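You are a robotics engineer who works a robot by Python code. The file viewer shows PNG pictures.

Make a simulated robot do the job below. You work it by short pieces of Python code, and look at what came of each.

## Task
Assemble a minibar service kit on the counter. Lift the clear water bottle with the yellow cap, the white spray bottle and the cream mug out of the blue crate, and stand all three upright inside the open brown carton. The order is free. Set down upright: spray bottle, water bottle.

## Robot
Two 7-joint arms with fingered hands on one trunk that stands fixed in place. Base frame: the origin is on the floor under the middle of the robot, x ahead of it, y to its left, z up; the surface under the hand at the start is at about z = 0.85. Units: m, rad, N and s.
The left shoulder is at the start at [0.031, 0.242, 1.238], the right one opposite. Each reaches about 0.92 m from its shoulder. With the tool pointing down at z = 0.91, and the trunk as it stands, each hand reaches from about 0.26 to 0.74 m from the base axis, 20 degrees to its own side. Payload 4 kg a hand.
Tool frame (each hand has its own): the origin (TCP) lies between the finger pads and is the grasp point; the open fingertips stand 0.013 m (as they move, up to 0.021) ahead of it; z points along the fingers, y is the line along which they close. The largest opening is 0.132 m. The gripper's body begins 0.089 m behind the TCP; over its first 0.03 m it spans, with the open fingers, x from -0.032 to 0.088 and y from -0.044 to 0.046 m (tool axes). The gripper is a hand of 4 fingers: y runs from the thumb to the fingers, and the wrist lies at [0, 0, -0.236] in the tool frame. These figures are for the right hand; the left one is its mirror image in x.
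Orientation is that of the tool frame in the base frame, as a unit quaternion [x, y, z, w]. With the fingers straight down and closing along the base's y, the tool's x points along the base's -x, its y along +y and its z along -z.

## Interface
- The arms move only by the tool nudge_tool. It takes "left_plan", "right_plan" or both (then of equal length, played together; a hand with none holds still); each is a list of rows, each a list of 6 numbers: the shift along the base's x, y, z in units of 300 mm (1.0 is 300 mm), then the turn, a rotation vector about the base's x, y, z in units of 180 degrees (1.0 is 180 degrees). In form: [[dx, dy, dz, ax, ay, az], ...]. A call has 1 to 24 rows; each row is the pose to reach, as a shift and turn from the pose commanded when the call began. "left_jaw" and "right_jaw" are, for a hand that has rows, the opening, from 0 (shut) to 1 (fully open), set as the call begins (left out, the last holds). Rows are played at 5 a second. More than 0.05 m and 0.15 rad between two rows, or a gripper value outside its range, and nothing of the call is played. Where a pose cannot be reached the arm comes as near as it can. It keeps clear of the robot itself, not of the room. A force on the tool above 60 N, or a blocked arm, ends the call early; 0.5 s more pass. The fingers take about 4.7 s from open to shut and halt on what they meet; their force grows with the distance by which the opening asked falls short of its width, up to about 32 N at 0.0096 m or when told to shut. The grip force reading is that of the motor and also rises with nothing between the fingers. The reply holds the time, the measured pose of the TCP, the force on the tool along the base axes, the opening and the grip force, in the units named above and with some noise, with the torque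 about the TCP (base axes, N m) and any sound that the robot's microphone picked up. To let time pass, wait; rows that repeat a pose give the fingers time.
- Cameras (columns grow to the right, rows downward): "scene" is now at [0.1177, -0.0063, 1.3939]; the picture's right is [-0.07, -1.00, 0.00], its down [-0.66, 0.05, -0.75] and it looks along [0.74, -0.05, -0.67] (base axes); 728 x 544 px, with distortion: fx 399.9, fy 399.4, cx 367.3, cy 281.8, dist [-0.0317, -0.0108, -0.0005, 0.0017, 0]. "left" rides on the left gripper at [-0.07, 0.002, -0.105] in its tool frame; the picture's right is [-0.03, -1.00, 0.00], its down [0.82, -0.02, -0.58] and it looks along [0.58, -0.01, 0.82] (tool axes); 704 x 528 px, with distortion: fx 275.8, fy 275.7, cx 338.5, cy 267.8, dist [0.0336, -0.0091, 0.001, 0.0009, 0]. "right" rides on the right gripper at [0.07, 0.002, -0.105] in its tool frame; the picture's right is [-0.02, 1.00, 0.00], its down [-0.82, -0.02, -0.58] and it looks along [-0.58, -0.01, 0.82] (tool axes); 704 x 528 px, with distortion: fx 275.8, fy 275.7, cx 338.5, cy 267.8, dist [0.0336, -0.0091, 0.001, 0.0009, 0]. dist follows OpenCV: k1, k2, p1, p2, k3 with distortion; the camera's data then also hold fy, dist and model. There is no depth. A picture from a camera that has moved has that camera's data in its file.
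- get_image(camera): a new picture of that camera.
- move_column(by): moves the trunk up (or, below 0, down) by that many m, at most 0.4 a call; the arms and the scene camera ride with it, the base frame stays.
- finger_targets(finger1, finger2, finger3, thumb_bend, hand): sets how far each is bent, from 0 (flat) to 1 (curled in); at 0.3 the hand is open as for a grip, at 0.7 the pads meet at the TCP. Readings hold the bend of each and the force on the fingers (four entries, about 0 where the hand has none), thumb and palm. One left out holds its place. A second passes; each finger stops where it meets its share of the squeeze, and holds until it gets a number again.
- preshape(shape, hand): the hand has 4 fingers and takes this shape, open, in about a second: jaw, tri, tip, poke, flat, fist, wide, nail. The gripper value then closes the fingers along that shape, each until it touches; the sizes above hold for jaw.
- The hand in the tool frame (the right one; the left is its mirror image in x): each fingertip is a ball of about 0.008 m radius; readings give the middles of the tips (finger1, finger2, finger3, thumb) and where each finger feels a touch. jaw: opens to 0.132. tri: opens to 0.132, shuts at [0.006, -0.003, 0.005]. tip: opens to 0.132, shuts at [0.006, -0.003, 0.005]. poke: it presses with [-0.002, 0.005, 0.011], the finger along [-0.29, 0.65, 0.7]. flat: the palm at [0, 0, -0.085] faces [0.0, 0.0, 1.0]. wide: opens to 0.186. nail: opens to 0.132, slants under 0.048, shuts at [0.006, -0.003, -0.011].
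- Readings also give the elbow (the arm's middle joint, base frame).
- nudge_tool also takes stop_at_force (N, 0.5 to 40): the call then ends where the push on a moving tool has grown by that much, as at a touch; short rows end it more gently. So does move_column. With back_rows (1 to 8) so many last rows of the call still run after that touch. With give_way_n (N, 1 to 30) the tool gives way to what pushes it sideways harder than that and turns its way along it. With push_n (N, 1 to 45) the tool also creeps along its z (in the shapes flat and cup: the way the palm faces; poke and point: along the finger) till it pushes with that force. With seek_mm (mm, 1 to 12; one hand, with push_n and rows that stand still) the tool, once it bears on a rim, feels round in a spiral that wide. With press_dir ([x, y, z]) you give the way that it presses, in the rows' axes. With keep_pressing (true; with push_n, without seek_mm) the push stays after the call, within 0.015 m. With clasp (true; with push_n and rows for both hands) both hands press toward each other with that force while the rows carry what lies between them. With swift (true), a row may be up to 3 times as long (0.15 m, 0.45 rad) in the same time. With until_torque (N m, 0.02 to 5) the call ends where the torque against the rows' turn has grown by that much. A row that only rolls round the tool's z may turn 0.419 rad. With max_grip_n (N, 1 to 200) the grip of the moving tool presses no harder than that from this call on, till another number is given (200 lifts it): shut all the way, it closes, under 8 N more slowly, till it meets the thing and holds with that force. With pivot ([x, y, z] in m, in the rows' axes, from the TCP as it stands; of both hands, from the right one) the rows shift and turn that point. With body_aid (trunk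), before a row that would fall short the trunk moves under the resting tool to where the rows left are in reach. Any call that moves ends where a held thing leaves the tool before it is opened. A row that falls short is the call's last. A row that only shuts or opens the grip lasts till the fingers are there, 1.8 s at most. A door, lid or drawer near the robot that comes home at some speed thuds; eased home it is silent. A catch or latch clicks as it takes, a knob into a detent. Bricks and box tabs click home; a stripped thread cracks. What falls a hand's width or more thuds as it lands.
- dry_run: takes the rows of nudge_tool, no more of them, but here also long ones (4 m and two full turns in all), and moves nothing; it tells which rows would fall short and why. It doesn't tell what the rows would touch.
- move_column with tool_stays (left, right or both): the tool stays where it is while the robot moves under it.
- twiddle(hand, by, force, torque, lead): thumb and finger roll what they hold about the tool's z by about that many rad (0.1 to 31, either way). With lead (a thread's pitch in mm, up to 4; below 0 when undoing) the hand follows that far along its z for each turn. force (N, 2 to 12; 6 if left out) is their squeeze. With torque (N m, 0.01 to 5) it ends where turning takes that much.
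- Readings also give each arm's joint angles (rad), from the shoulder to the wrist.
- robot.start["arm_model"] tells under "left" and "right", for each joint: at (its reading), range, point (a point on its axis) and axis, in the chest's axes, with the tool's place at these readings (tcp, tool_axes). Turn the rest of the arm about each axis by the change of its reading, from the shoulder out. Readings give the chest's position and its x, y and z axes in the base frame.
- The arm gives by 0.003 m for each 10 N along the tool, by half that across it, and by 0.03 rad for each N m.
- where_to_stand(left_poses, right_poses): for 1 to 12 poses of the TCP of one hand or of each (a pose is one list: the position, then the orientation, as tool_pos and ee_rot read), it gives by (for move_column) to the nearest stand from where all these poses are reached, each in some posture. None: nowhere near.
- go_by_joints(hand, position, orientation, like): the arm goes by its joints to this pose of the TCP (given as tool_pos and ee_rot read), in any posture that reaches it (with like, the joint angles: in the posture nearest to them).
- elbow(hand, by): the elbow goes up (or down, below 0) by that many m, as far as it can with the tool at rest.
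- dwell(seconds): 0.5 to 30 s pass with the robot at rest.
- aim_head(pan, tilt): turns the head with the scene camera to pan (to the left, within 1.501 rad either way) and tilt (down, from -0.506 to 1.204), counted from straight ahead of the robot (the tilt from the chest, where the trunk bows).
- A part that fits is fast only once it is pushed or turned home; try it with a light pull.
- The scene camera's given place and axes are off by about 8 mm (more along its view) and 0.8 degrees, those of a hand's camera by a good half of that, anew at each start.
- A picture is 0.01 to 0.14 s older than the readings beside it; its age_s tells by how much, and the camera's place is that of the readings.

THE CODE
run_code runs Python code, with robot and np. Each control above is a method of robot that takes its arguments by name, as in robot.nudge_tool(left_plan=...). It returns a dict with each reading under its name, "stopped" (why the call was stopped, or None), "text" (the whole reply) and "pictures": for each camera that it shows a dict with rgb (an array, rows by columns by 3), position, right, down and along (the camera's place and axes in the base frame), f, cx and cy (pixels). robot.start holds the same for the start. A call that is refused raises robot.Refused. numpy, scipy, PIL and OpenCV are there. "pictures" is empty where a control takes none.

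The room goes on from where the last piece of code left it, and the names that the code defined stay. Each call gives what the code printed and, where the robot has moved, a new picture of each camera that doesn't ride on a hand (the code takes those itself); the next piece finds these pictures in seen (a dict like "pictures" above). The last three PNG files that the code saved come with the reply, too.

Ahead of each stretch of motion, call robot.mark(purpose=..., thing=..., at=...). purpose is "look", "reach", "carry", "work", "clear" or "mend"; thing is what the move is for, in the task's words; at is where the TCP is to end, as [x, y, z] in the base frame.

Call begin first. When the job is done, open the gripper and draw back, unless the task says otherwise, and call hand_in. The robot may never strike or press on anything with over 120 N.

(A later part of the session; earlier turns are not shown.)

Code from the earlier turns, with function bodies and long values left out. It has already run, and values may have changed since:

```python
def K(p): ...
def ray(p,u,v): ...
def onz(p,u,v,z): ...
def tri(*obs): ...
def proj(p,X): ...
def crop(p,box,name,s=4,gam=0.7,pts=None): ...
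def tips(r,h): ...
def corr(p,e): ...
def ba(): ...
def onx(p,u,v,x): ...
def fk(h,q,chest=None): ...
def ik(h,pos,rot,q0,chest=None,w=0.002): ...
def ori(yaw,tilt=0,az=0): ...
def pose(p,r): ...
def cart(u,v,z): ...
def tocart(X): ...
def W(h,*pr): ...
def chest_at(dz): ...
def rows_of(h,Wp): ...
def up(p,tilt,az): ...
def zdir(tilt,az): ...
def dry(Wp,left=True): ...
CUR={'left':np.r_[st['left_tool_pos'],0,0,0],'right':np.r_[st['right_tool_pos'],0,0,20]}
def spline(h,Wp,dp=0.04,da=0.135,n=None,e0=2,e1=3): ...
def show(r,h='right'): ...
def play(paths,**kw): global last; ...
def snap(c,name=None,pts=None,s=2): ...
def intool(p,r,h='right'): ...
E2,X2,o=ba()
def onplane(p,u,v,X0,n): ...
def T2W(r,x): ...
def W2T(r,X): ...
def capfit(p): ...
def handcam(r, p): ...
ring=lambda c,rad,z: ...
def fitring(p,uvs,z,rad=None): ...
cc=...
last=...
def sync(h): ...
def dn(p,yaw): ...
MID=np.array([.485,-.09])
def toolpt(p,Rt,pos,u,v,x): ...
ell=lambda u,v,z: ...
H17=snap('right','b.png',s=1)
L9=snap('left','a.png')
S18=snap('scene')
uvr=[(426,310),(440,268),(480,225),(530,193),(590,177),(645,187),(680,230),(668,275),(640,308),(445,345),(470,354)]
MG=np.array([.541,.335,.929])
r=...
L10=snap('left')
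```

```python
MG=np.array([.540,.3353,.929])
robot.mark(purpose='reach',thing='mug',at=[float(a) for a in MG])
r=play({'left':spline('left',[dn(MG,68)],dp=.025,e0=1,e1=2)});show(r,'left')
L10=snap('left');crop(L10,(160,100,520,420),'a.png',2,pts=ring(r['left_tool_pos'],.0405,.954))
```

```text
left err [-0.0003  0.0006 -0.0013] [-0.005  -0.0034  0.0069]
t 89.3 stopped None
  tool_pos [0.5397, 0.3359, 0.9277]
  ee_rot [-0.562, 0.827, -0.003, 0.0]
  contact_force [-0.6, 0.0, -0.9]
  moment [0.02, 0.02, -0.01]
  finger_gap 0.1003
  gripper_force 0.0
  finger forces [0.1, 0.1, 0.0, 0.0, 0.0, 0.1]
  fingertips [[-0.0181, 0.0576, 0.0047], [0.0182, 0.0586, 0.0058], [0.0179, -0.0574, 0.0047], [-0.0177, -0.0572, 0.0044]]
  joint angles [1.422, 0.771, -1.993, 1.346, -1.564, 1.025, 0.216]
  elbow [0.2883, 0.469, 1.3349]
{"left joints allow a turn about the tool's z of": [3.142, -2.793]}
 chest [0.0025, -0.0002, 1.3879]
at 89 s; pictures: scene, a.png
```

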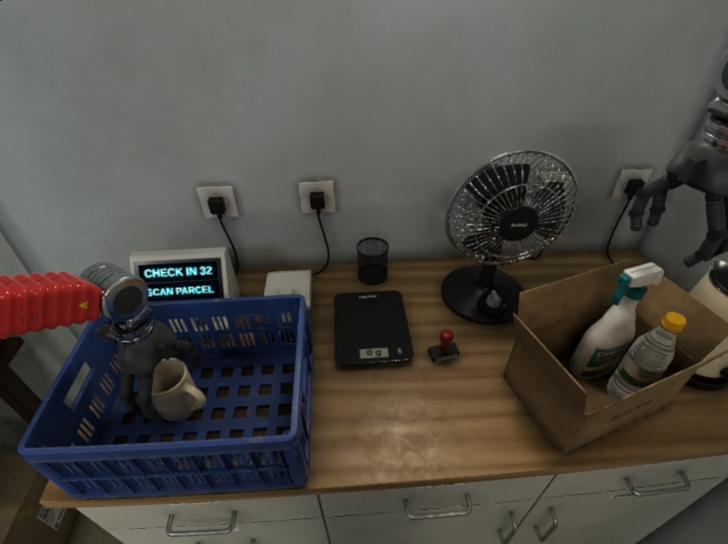

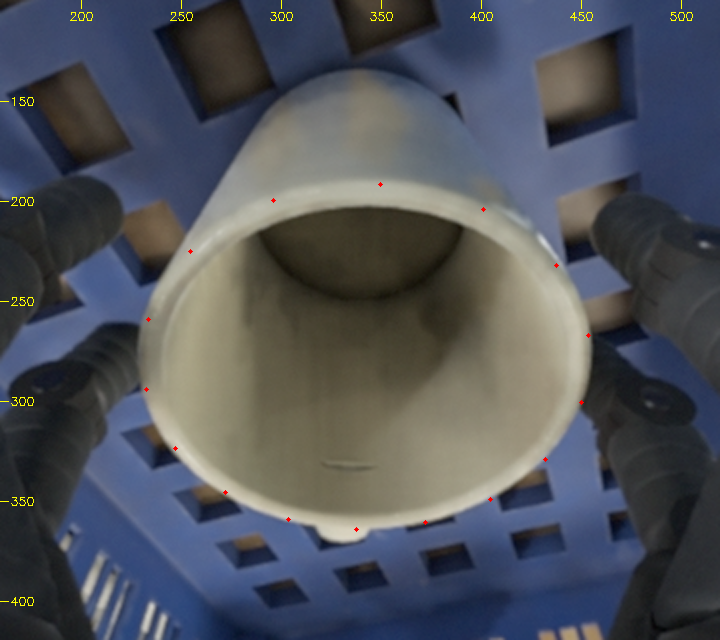

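```python
r=play({'left':[CUR['left'].copy()]*2},left_jaw=0.0,max_grip_n=18);show(r,'left')
if min(np.array(r['left_finger forces'])[[0,1,2,4]])>3 and r['left_finger_gap']>.06:
    robot.mark(purpose='carry',thing='mug',at=[.485,-.09,.915])
    p=spline('left',[dn([.538,.325,1.02],70),dn([.525,.22,1.115],80),dn([.495,.01,1.12],97),dn([.486,-.08,1.03],103),dn([*MID,.928],104)],dp=.042,e0=3,e1=3)
    print(len(p));r=play({'left':p});print(r['left_contact_force'],r['stopped'])
    if not r['stopped']:
        r=play({'left':[dn([*MID,z],104) for z in np.arange(.925,.902,-.003)]},stop_at_force=4)
    show(r,'left')
L11=snap('left','a.png',s=1)
```

```text
left err [-0.0004  0.0006 -0.0016] [-0.0039 -0.005   0.0069]
t 91.9 stopped None
  tool_pos [0.5396, 0.3359, 0.9274]
  ee_rot [-0.562, 0.827, -0.003, 0.001]
  contact_force [-0.4, -0.7, -0.2]
  moment [0.01, -0.08, 0.0]
  finger_gap 0.0626
  gripper_force 18.5
  finger forces [15.6, 15.8, 14.1, 0.0, 15.9, 0.0]
  fingertips [[-0.0182, 0.0387, 0.0056], [0.0177, 0.0378, 0.0046], [0.0185, -0.0396, 0.005], [-0.0186, -0.0402, 0.0052]]
  joint angles [1.422, 0.773, -1.993, 1.347, -1.566, 1.023, 0.218]
  elbow [0.2883, 0.469, 1.3349]
{'left_mean force': [0.0, 0.05, 0.01], 'left_touch': [[-0.0154, 0.0342, 0.0045], [0.0148, 0.0321, 0.0048], [0.0153, -0.036, 0.0056], [-0.0176, -0.0352, 0.0056]], 'right_mean force': [0.1, 0.0, 0.08], "left joints allow a turn about the tool's z of": [3.142, -2.793]}
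 chest [0.0025, -0.0002, 1.3879]
20
left err [ 0.0006  0.0024 -0.0005] [ 0.0025  0.0032 -0.0005]
[-0.6, 0.1, -3.7] None
left err [0. 0. 0.] [ 0.0025  0.0032 -0.0005]
t 98.1 stopped stopped in row 6 (left hand): the force on the tool changed by as much as was asked; the commanded pose now lies on the row's line, as far along as the tool got
  tool_pos [0.4851, -0.0874, 0.916]
  ee_rot [0.788, -0.616, -0.002, 0.0]
  contact_force [0.3, 0.6, -2.4]
  moment [0.01, -0.04, -0.03]
  finger_gap 0.0625
  gripper_force 18.3
  finger forces [16.3, 16.5, 15.5, 0.1, 16.9, 0.0]
  fingertips [[-0.0182, 0.0387, 0.0056], [0.0177, 0.0378, 0.0046], [0.0185, -0.0396, 0.005], [-0.0186, -0.0402, 0.0052]]
  joint angles [1.356, -0.105, -1.995, 1.082, -1.585, 1.119, 1.482]
  elbow [0.3589, 0.1774, 1.2981]
{'left_touch': [[-0.0166, 0.0344, 0.0049], [0.0161, 0.0342, 0.0047], [0.0155, -0.0357, 0.0051], [-0.017, -0.035, 0.0055]], "left joints allow a turn about the tool's z of": [4.363, -1.396], 'stopped in row 6 (left hand)': "the force on the tool changed by as much as was asked; the commanded pose now lies on the row's line, as far along as the tool got"}
 chest [0.0013, -0.0003, 1.3857]
at 98 s; pictures: scene, a.png
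```

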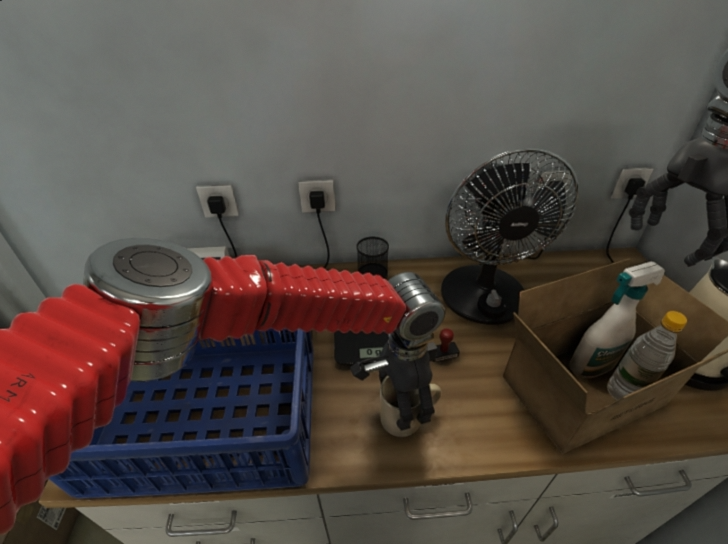

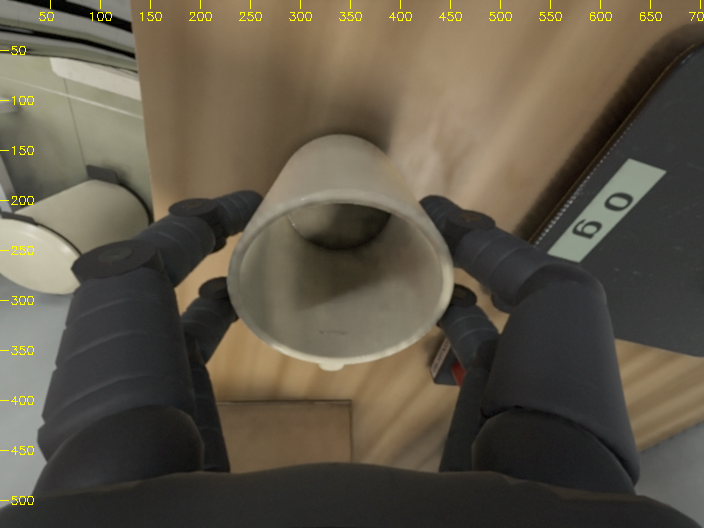

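```python
robot.mark(purpose='clear',thing='mug',at=[.44,.32,1.18])
r=play({'left':[CUR['left'].copy()]},left_jaw=0.74);print(r['left_finger forces'],r['left_finger_gap'])
assert r['left_finger_gap']>0.085 and max(r['left_finger forces'])<.5
MG2=np.array([.4855,-.088,.916])
pL=spline('left',[dn([.485,-.086,.99],104),dn([.48,-.03,1.09],102),dn([.46,.15,1.16],96),dn([.44,.32,1.18],90)],n=15,e0=1)
pL=np.vstack([pL]+[pL[-1]]*5)
pR=spline('right',[dn([.515,-.29,1.185],104),dn([.49,-.125,1.11],101),dn(MG2+[0,0,.07],100)],n=18,e0=3)
pR=np.vstack([CUR['right']]*2+[pR])
print(np.linalg.norm(pL[:,:3]-pR[:,:3],axis=1).min())
d=robot.dry_run(left_plan=rows_of('left',pL),right_plan=rows_of('right',pR))['text'];print(d)
if 'short' not in d:
    robot.mark(purpose='reach',thing='mug',at=[float(a) for a in MG2])
    r=play({'left':pL,'right':pR},right_jaw=0.76);show(r)
    H18=snap('right');crop(H18,(160,20,520,380),'a.png',3,pts=ring(r['right_tool_pos'],.0405,.942))
```

```text
left err [ 0.0005 -0.0003  0.    ] [ 0.0025  0.0032 -0.0005]
[0.0, 0.1, 0.1, 0.1, 0.0, 0.0] 0.0935
0.4295158261299664
every row is in reach
left fingertips at the last pose, as now bent (base frame): [[0.383, 0.336, 1.175], [0.383, 0.3, 1.174], [0.497, 0.301, 1.175], [0.497, 0.338, 1.175]]
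right fingertips at the last pose, as now bent (base frame): [[0.444, -0.114, 0.981], [0.437, -0.078, 0.981], [0.53, -0.062, 0.981], [0.536, -0.098, 0.981]]
left err [ 0.001  -0.0002  0.0019] [-0.0014 -0.0014  0.0028]
right err [-0.0005  0.     -0.001 ] [-0.0015  0.0013 -0.0004]
t 104.5 stopped None
  tool_pos [0.485, -0.088, 0.985]
  ee_rot [0.766, -0.643, 0.0, 0.001]
  contact_force [0.3, 0.4, 0.3]
  moment [0.04, -0.01, 0.01]
  finger_gap 0.0986
  gripper_force 0.1
  finger forces [0.1, 0.0, 0.0, 0.1, 0.0, 0.0]
  fingertips [[0.0182, 0.0591, 0.0057], [-0.0181, 0.0578, 0.0058], [-0.0182, -0.0579, 0.0052], [0.019, -0.0579, 0.005]]
  joint angles [1.468, 0.433, -1.88, 1.614, -1.689, 1.225, 1.044]
  elbow [0.3513, -0.3606, 1.3407]
{"left joints allow a turn about the tool's z of": [3.84, -2.094], "right joints allow a turn about the tool's z of": [1.92, -4.014]}
 chest [0.003, -0.0, 1.3826]
at 105 s; pictures: scene, a.png
```

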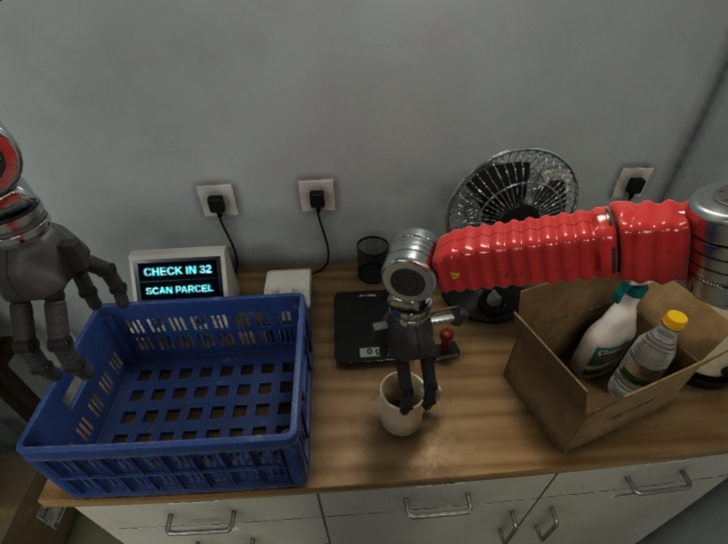

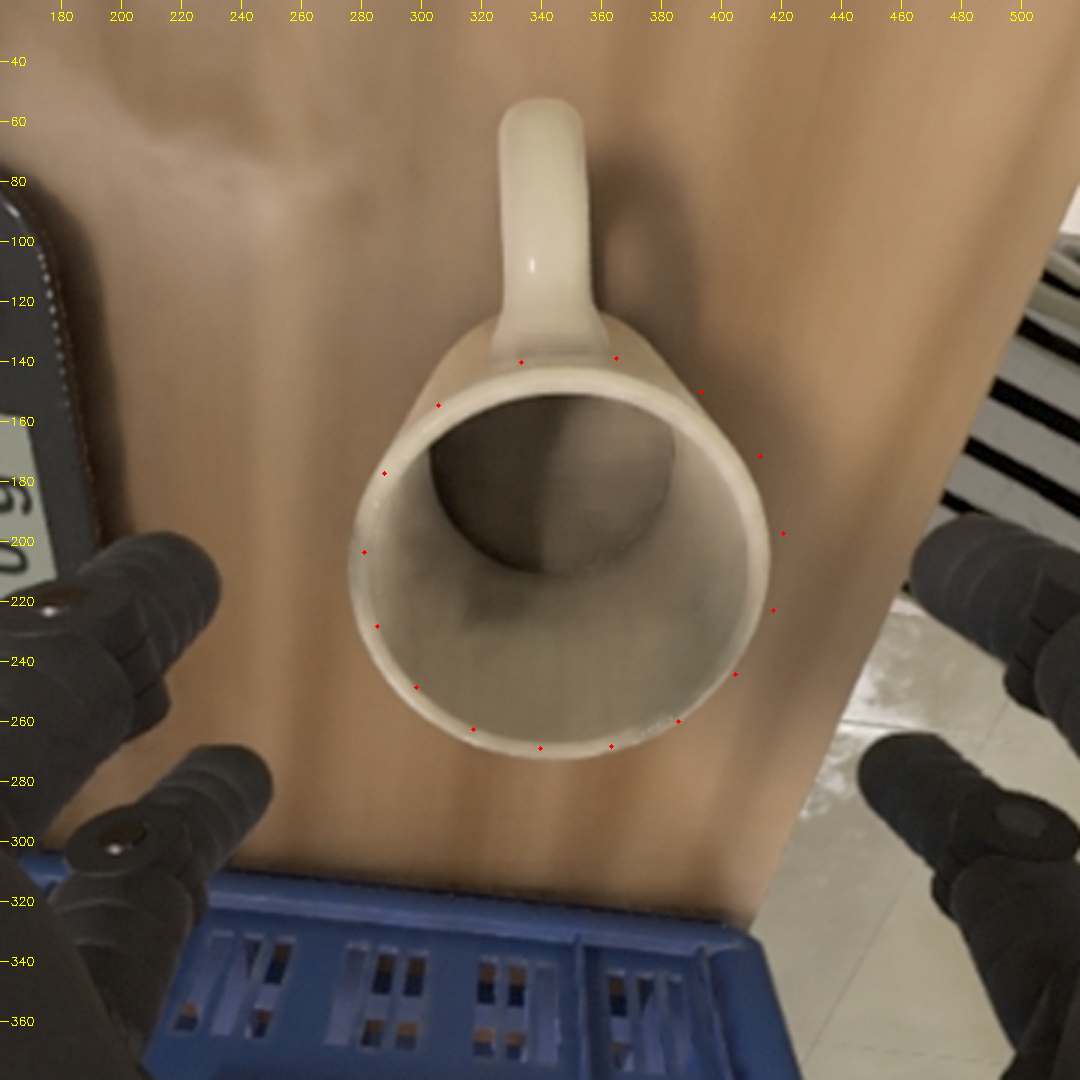

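```python
MG2=np.array([.4867,-.086,.917])
r=play({'right':spline('right',[dn(MG2,100)],dp=.025,e0=1,e1=2)});show(r)
H19=snap('right');crop(handcam(r,H19),(160,20,520,420),'a.png',2,pts=ring(r['right_tool_pos'],.0405,.942))
MD=cart(.06,.084,.921)
pth=spline('right',[dn([.487,-.10,1.02],101),dn([.487,-.19,1.15],103),dn([.488,-.32,1.185],106),dn(cart(.057,.084,1.15),107),dn(cart(.06,.084,1.085),107)],dp=.04,e0=3,e1=3)
print(np.array([tocart(w[:3])-[0,0,.067] for w in pth]))
print(robot.dry_run(right_plan=rows_of('right',list(pth)+[dn(MD,107)]))['text'])
print('nozzle',tocart(onz(H17,325,248,1.117)),'head',tocart(onz(H17,322,232,1.123)),tocart(onz(H17,319,130,1.121)))
```

```text
right err [0.0013 0.0001 0.0003] [-0.0015  0.0013 -0.0004]
t 105.9 stopped None
  tool_pos [0.488, -0.0859, 0.9173]
  ee_rot [0.766, -0.643, 0.0, 0.001]
  contact_force [0.3, 0.0, 0.0]
  moment [0.0, 0.0, -0.01]
  finger_gap 0.0986
  gripper_force 0.0
  finger forces [0.0, 0.1, 0.0, 0.0, 0.0, 0.1]
  fingertips [[0.0182, 0.0591, 0.0057], [-0.0181, 0.0578, 0.0058], [-0.0182, -0.0579, 0.0052], [0.019, -0.0579, 0.005]]
  joint angles [1.351, 0.38, -1.915, 1.487, -1.761, 1.138, 1.011]
  elbow [0.3505, -0.3472, 1.2983]
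{"right joints allow a turn about the tool's z of": [2.094, -4.014]}
 chest [0.003, 0.0001, 1.3825]
[[-0.2402  0.1704  0.8599]
 [-0.239   0.1701  0.8796]
 [-0.2354  0.1691  0.9091]
 [-0.228   0.1669  0.9479]
 [-0.2164  0.1633  0.9854]
 [-0.1986  0.1578  1.0203]
 [-0.176   0.1508  1.052 ]
 [-0.1481  0.1421  1.0785]
 [-0.1142  0.1317  1.0958]
 [-0.0782  0.1208  1.1082]
 [-0.0411  0.1097  1.1161]
 [-0.0033  0.0988  1.1167]
 [ 0.0331  0.0895  1.1047]
 [ 0.0577  0.084   1.0773]
 [ 0.0595  0.084   1.0477]
 [ 0.0599  0.084   1.0279]
 [ 0.06    0.084   1.018 ]]
every row is in reach
right fingertips at the last pose, as now bent (base frame): [[0.444, -0.433, 0.916], [0.434, -0.398, 0.915], [0.545, -0.364, 0.916], [0.555, -0.399, 0.916]]
nozzle [0.1272 0.1294 1.117 ] head [0.1445 0.1304 1.123 ] [0.212  0.1283 1.121 ]
at 106 s; pictures: scene, a.png
```

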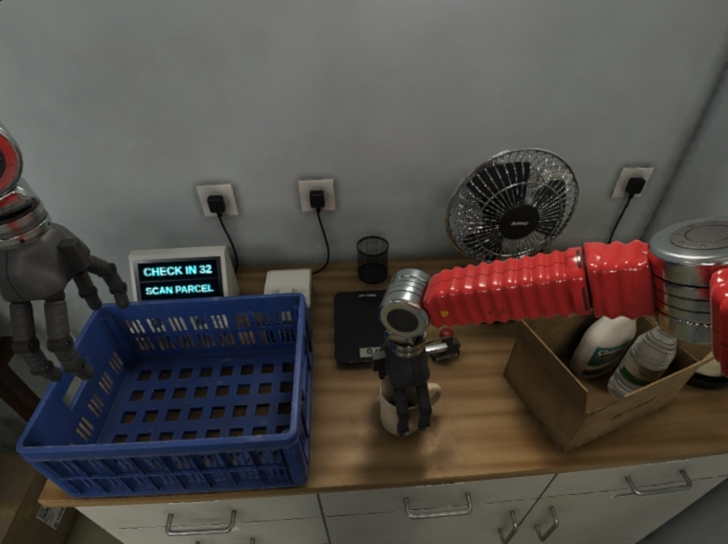

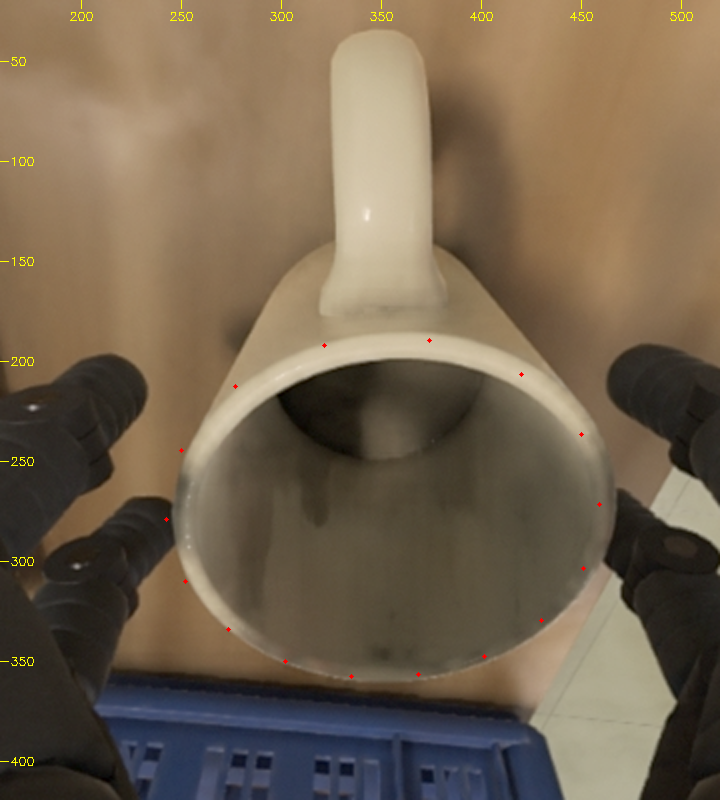

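```python
r=play({'right':[CUR['right'].copy()]*2},right_jaw=0.0,max_grip_n=18);show(r)
if min(np.array(r['right_finger forces'])[[0,1,2,4]])>3 and r['right_finger_gap']>.058:
    robot.mark(purpose='carry',thing='mug',at=[float(a) for a in MD])
    r=play({'right':pth});show(r)
H20=snap('right','a.png',pts=np.vstack([cc,ring(MD,.04,.854)]))
S20=snap('scene');crop(S20,(470,80,728,460),'b.png',3,pts=cc)
```

```text
right err [ 0.0015 -0.0009 -0.0005] [-0.0015  0.0013 -0.0004]
t 108.5 stopped None
  tool_pos [0.4882, -0.0869, 0.9165]
  ee_rot [0.766, -0.643, 0.0, 0.001]
  contact_force [0.4, 0.7, 0.2]
  moment [0.02, 0.02, 0.0]
  finger_gap 0.0611
  gripper_force 17.9
  finger forces [15.3, 15.8, 15.4, 0.0, 15.0, 0.1]
  fingertips [[0.0174, 0.0428, 0.005], [-0.0182, 0.0393, 0.0048], [-0.0177, -0.0367, 0.0043], [0.0191, -0.0369, 0.005]]
  joint angles [1.351, 0.38, -1.915, 1.487, -1.763, 1.136, 1.012]
  elbow [0.3503, -0.3479, 1.2941]
{'left_mean force': [-0.07, -0.3, 0.01], 'right_mean force': [0.06, 0.08, -0.04], 'right_touch': [[0.0157, 0.0367, 0.0052], [-0.0157, 0.0363, 0.0049], [-0.016, -0.0324, 0.0045], [0.0175, -0.0332, 0.0051]], "right joints allow a turn about the tool's z of": [2.094, -4.014]}
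 chest [0.0031, -0.0, 1.3825]
right err [ 0.0009  0.0004 -0.0003] [-0.0004  0.0028 -0.0057]
t 112.3 stopped None
  tool_pos [0.4939, -0.3981, 1.0847]
  ee_rot [0.802, -0.597, -0.001, 0.001]
  contact_force [0.4, 0.0, -3.4]
  moment [0.08, 0.03, 0.02]
  finger_gap 0.0612
  gripper_force 17.7
  finger forces [15.5, 15.9, 15.4, 0.0, 14.8, 0.0]
  fingertips [[0.0174, 0.0428, 0.005], [-0.0182, 0.0393, 0.0048], [-0.0177, -0.0367, 0.0043], [0.0191, -0.0369, 0.005]]
  joint angles [1.632, 1.105, -1.822, 1.676, -1.566, 1.37, 0.276]
  elbow [0.2074, -0.5461, 1.3876]
{'right_touch': [[0.0158, 0.0371, 0.0051], [-0.0159, 0.0352, 0.0053], [-0.0165, -0.0323, 0.0055], [0.0168, -0.0327, 0.0048]], "right joints allow a turn about the tool's z of": [2.618, -3.142]}
 chest [0.0024, -0.001, 1.3847]
at 112 s; pictures: scene, a.png, b.png
```

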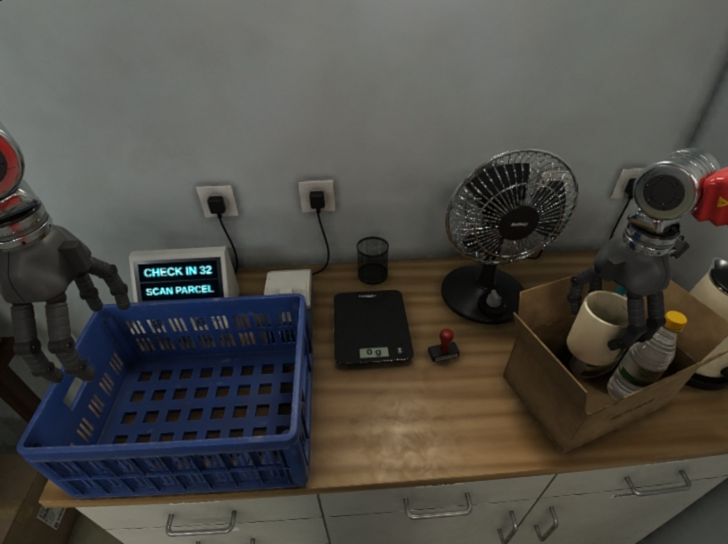

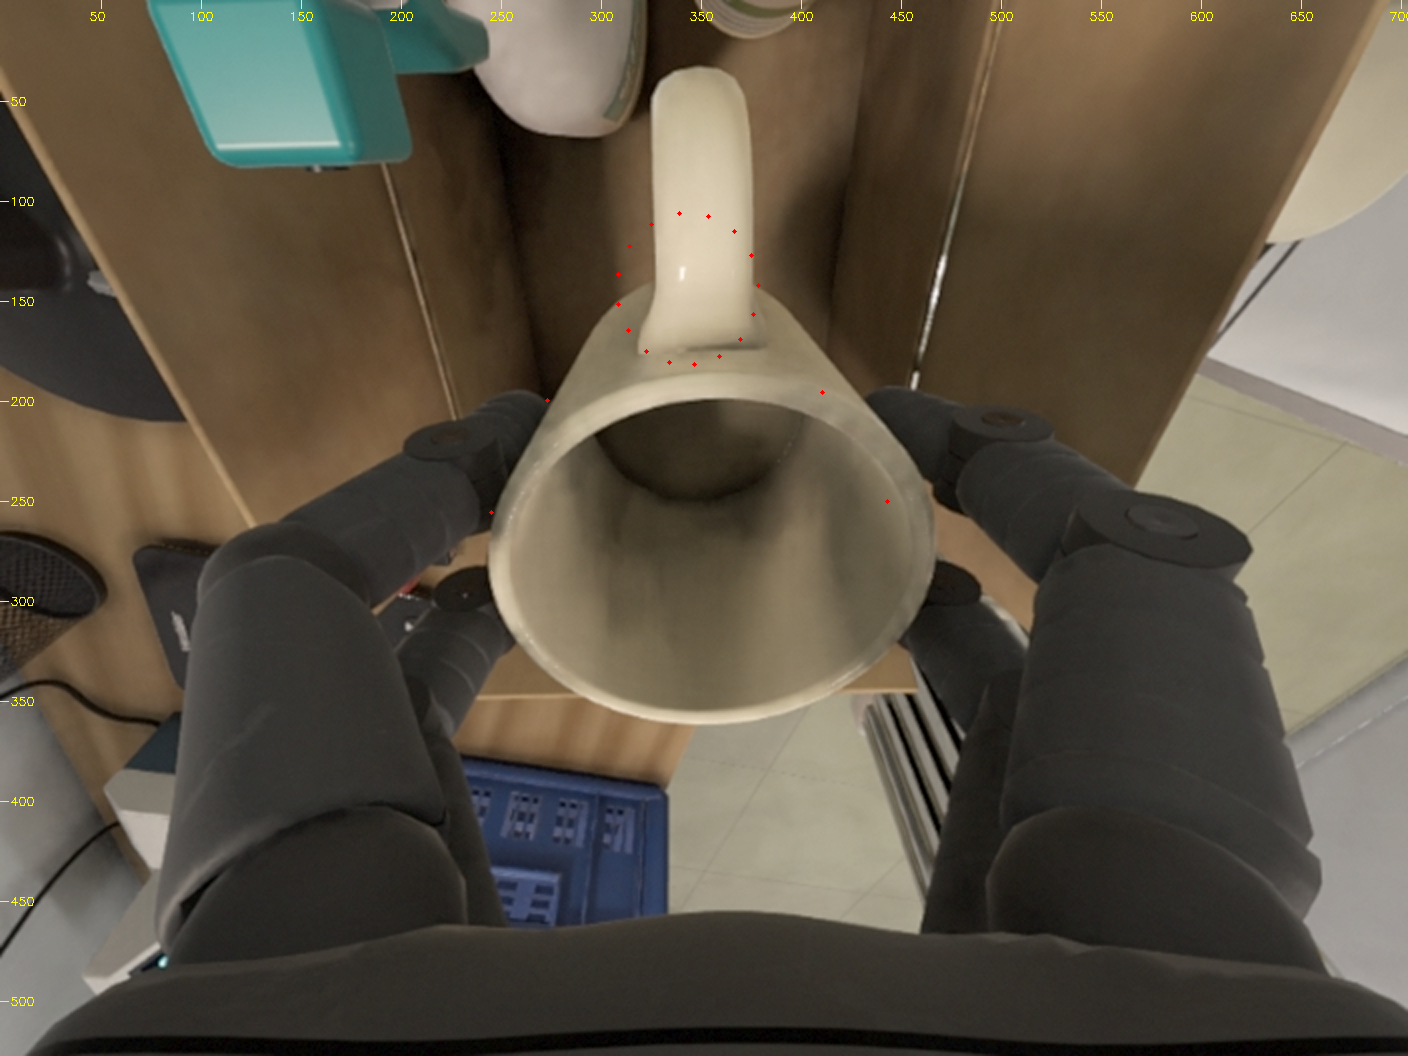

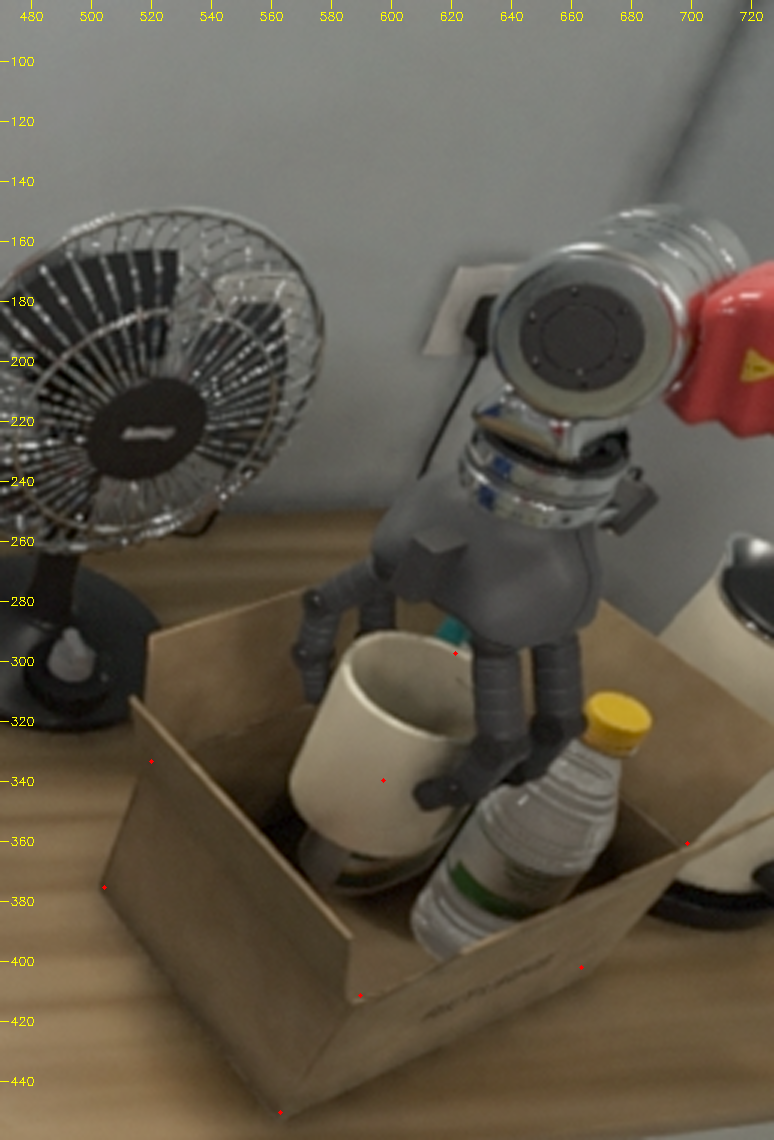

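```python
hc=handcam(last,H20)
far=tocart(onz(hc,205,135,.985));near=tocart(onz(hc,470,130,.985));print(far,near,tocart(np.array(last['right_tool_pos'])),tocart(onz(hc,250,348,1.056)))
assert far[1]>.165 and near[1]<.006
r=play({'right':spline('right',[dn(cart(.06,.084,.932),107)],dp=.025,e0=1,e1=2)});print(r['right_contact_force'],r['right_moment'],r['stopped'])
if not r['stopped'] and r['right_contact_force'][2]<-1.5:
    r=play({'right':[dn(cart(.06,.084,z),107) for z in np.arange(.929,.907,-.003)]},stop_at_force=4)
show(r)
H21=snap('right','a.png',s=1)
```

```text
[0.0965 0.1784 0.985 ] [0.0939 0.0003 0.985 ] [0.0599 0.085  1.0847] [-0.0372  0.1585  1.056 ]
right err [ 0.0018  0.0004 -0.0003] [-0.0004  0.0028 -0.0057]
[-0.3, 0.2, -3.3] [0.04, -0.04, 0.0] None
right err [0. 0. 0.] [ 0.0012  0.0016 -0.0057]
t 116.1 stopped stopped in row 6 (right hand): the force on the tool changed by as much as was asked; the commanded pose now lies on the row's line, as far along as the tool got
  tool_pos [0.4945, -0.3981, 0.9214]
  ee_rot [0.802, -0.597, -0.001, 0.0]
  contact_force [-0.1, -0.4, -2.6]
  moment [0.0, -0.03, 0.01]
  finger_gap 0.0611
  gripper_force 17.7
  finger forces [16.1, 17.2, 16.0, 0.0, 17.1, 0.0]
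  fingertips [[0.0174, 0.0428, 0.005], [-0.0182, 0.0393, 0.0048], [-0.0177, -0.0367, 0.0043], [0.0191, -0.0369, 0.005]]
  joint angles [1.351, 0.967, -1.906, 1.466, -1.656, 1.042, 0.25]
  elbow [0.2399, -0.5158, 1.3269]
{'right_touch': [[0.0161, 0.0367, 0.0048], [-0.0159, 0.0361, 0.0044], [-0.0153, -0.0318, 0.0054], [0.0172, -0.0339, 0.0048]], "right joints allow a turn about the tool's z of": [2.793, -3.142], 'stopped in row 6 (right hand)': "the force on the tool changed by as much as was asked; the commanded pose now lies on the row's line, as far along as the tool got"}
 chest [0.0019, -0.0009, 1.3849]
at 116 s; pictures: scene, a.png
```

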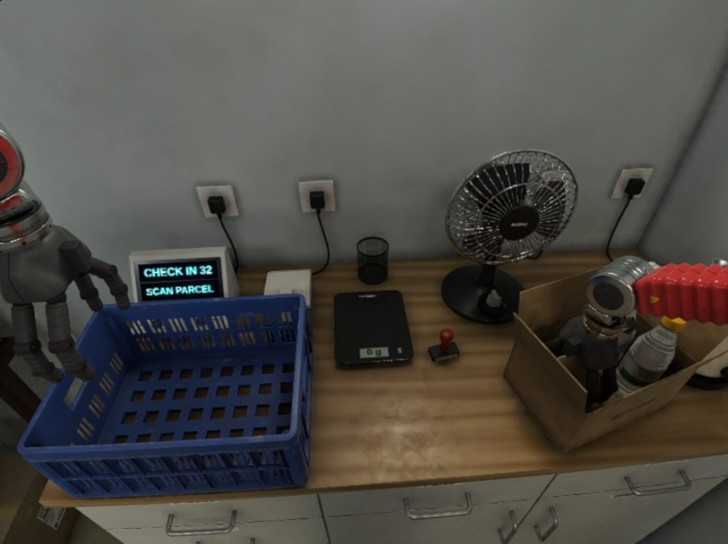

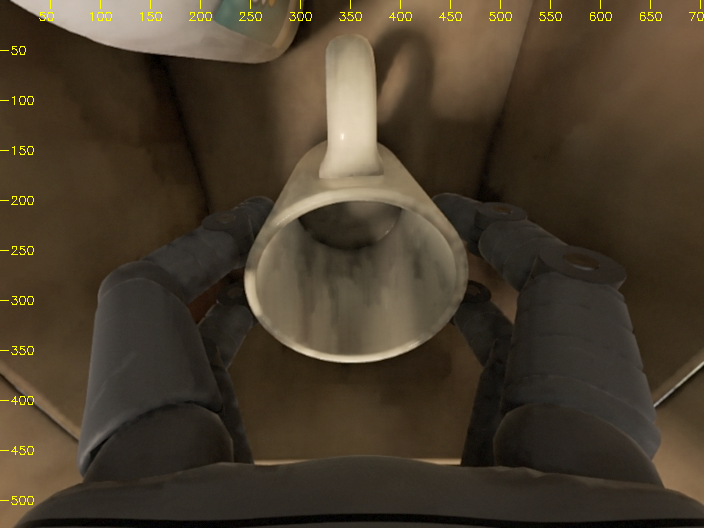

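```python
END=cart(.075,.07,1.28)
robot.mark(purpose='clear',thing='mug',at=[float(a) for a in END])
r=play({'right':[CUR['right'].copy()]},right_jaw=0.7);print(r['right_finger forces'],r['right_finger_gap'],r['right_contact_force'])
assert r['right_finger_gap']>0.082 and max(r['right_finger forces'])<.5
r=play({'right':spline('right',[dn(cart(.06,.085,1.0),107),dn(cart(.06,.084,1.15),107),dn(END,107)],dp=.035,e0=2,e1=2)});show(r)
H22=snap('right','a.png',pts=cc);S22=snap('scene','b.png',pts=np.vstack([cc,X2[2:8],X2[12:14]]))
```

```text
right err [-0.0002 -0.0001  0.    ] [-0.0004  0.0028 -0.0057]
[0.0, 0.1, 0.0, 0.0, 0.1, 0.0] 0.0924 [0.8, -0.9, -0.2]
right err [-0.0009  0.     -0.0011] [-0.0004  0.0028 -0.0057]
t 120.8 stopped None
  tool_pos [0.4831, -0.4169, 1.2789]
  ee_rot [0.802, -0.597, -0.001, 0.001]
  contact_force [0.5, -0.3, 1.1]
  moment [0.03, -0.02, 0.01]
  finger_gap 0.0923
  gripper_force 0.0
  finger forces [0.0, 0.0, 0.0, 0.1, 0.1, 0.0]
  fingertips [[0.0177, 0.0531, 0.0048], [-0.0179, 0.0539, 0.0053], [-0.0184, -0.0544, 0.0049], [0.0184, -0.054, 0.0048]]
  joint angles [1.934, 1.126, -1.676, 1.635, -1.401, 1.778, 0.225]
  elbow [0.1888, -0.5461, 1.4464]
{"right joints allow a turn about the tool's z of": [2.793, -3.142]}
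 chest [0.0019, -0.0011, 1.3844]
at 121 s; pictures: scene, a.png, b.png
```

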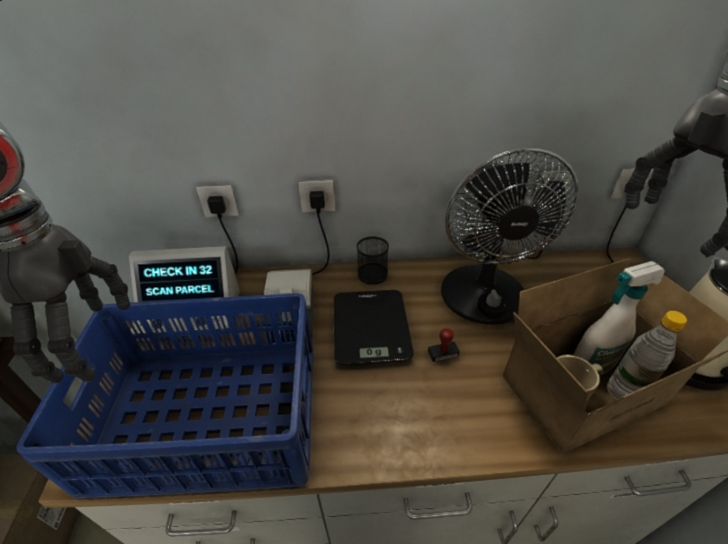

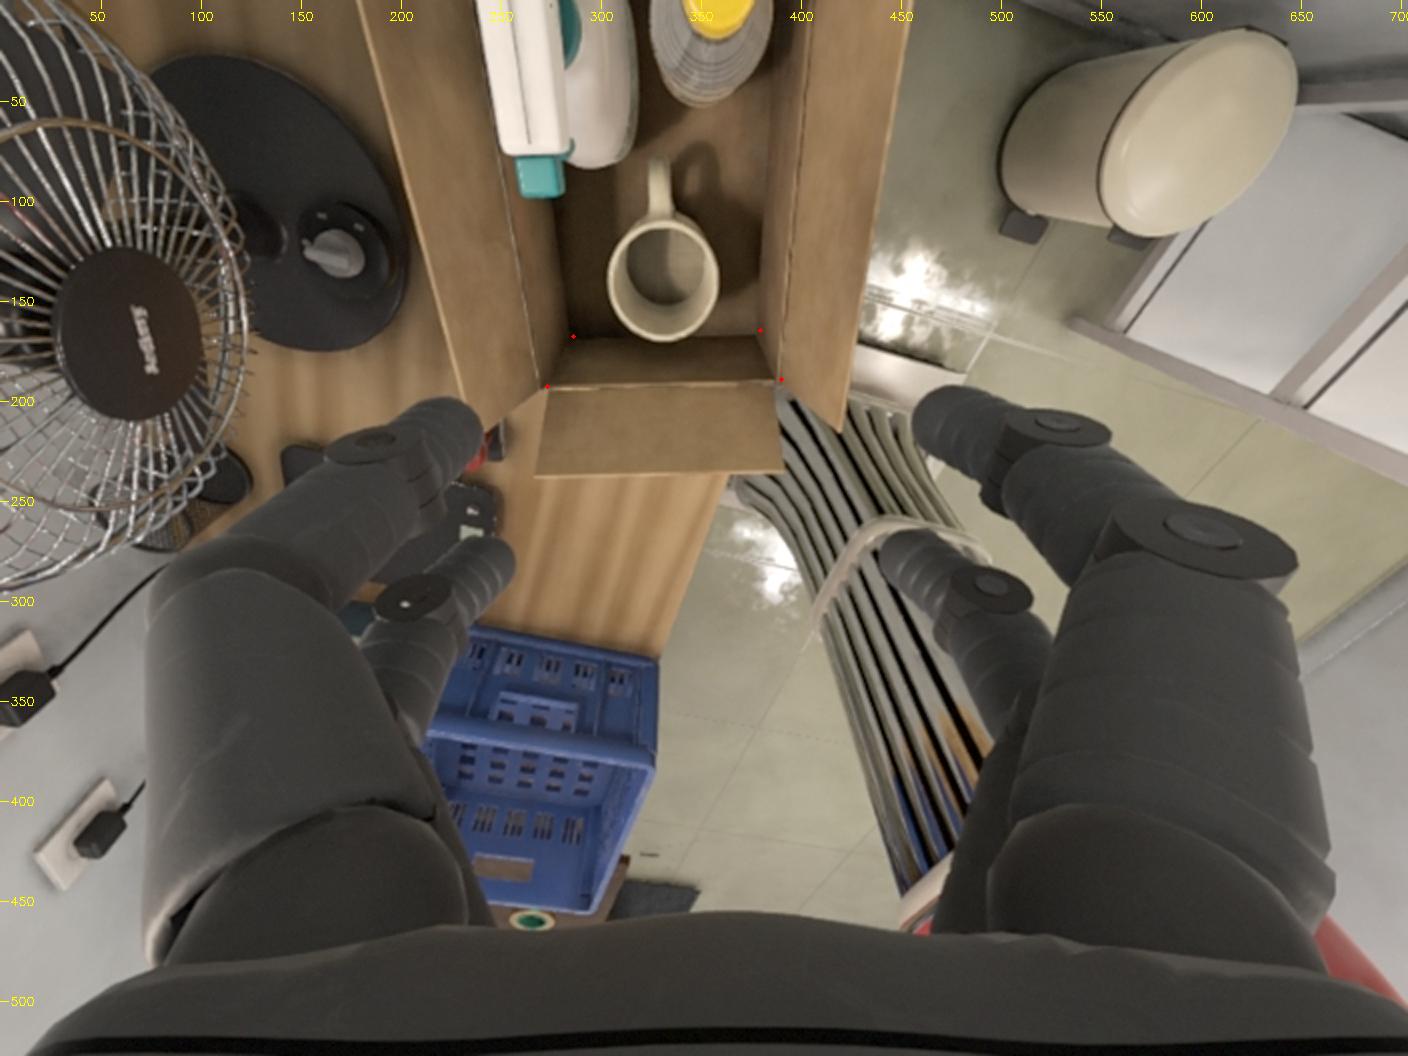

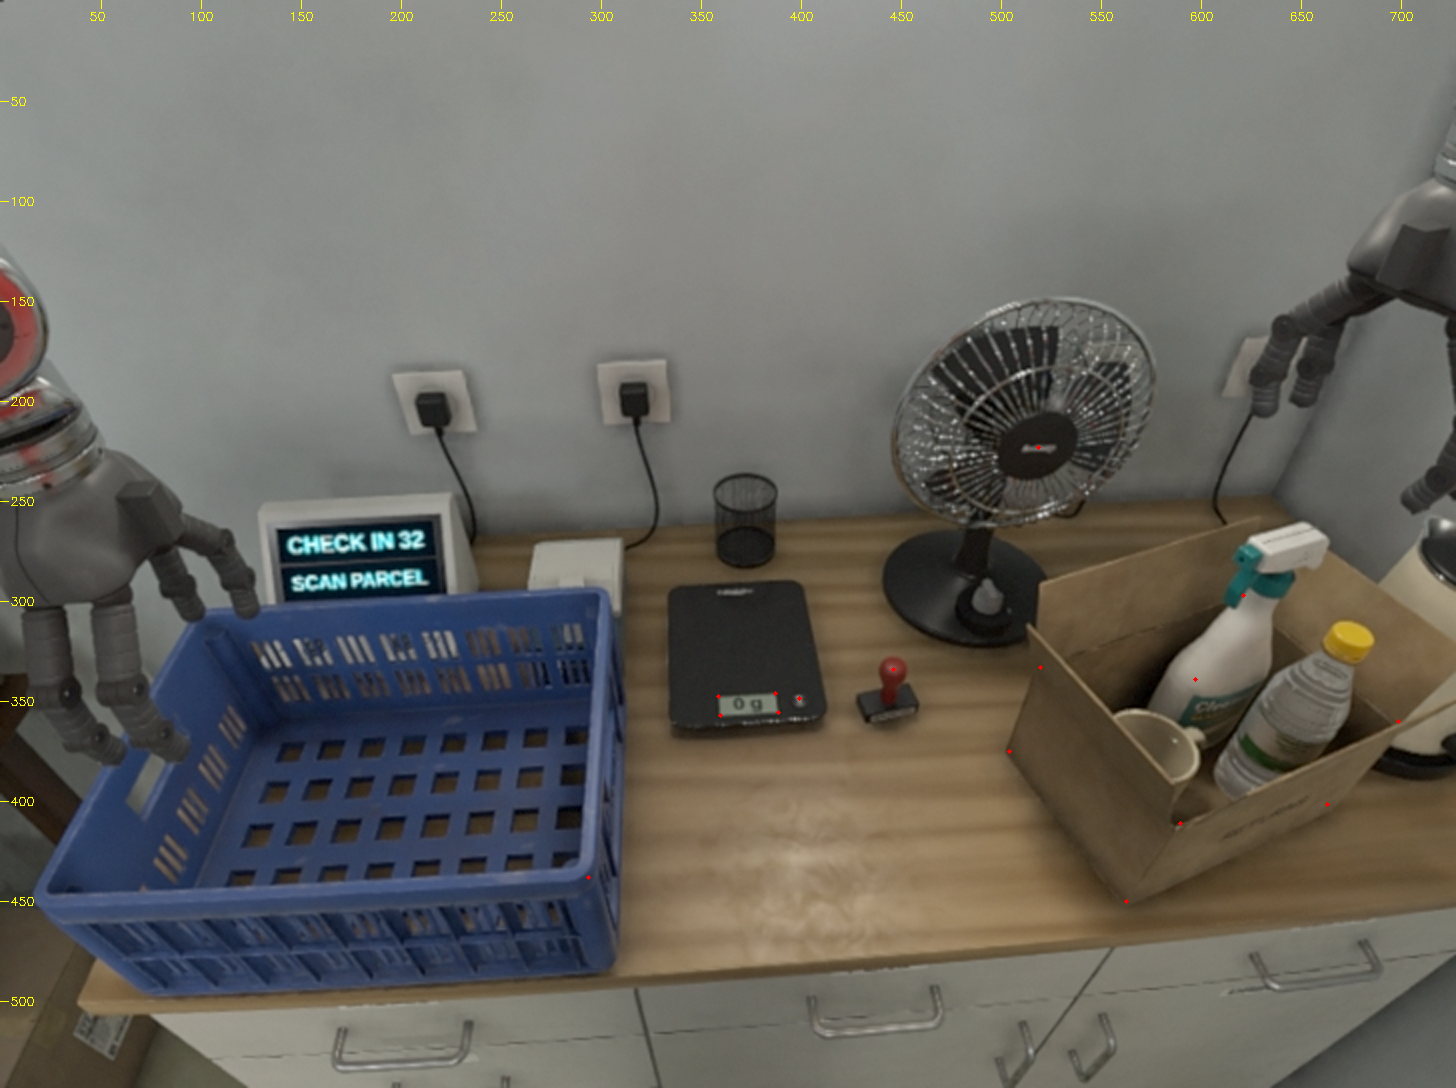

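Request:
hand_in()

```text
Handed in.
```

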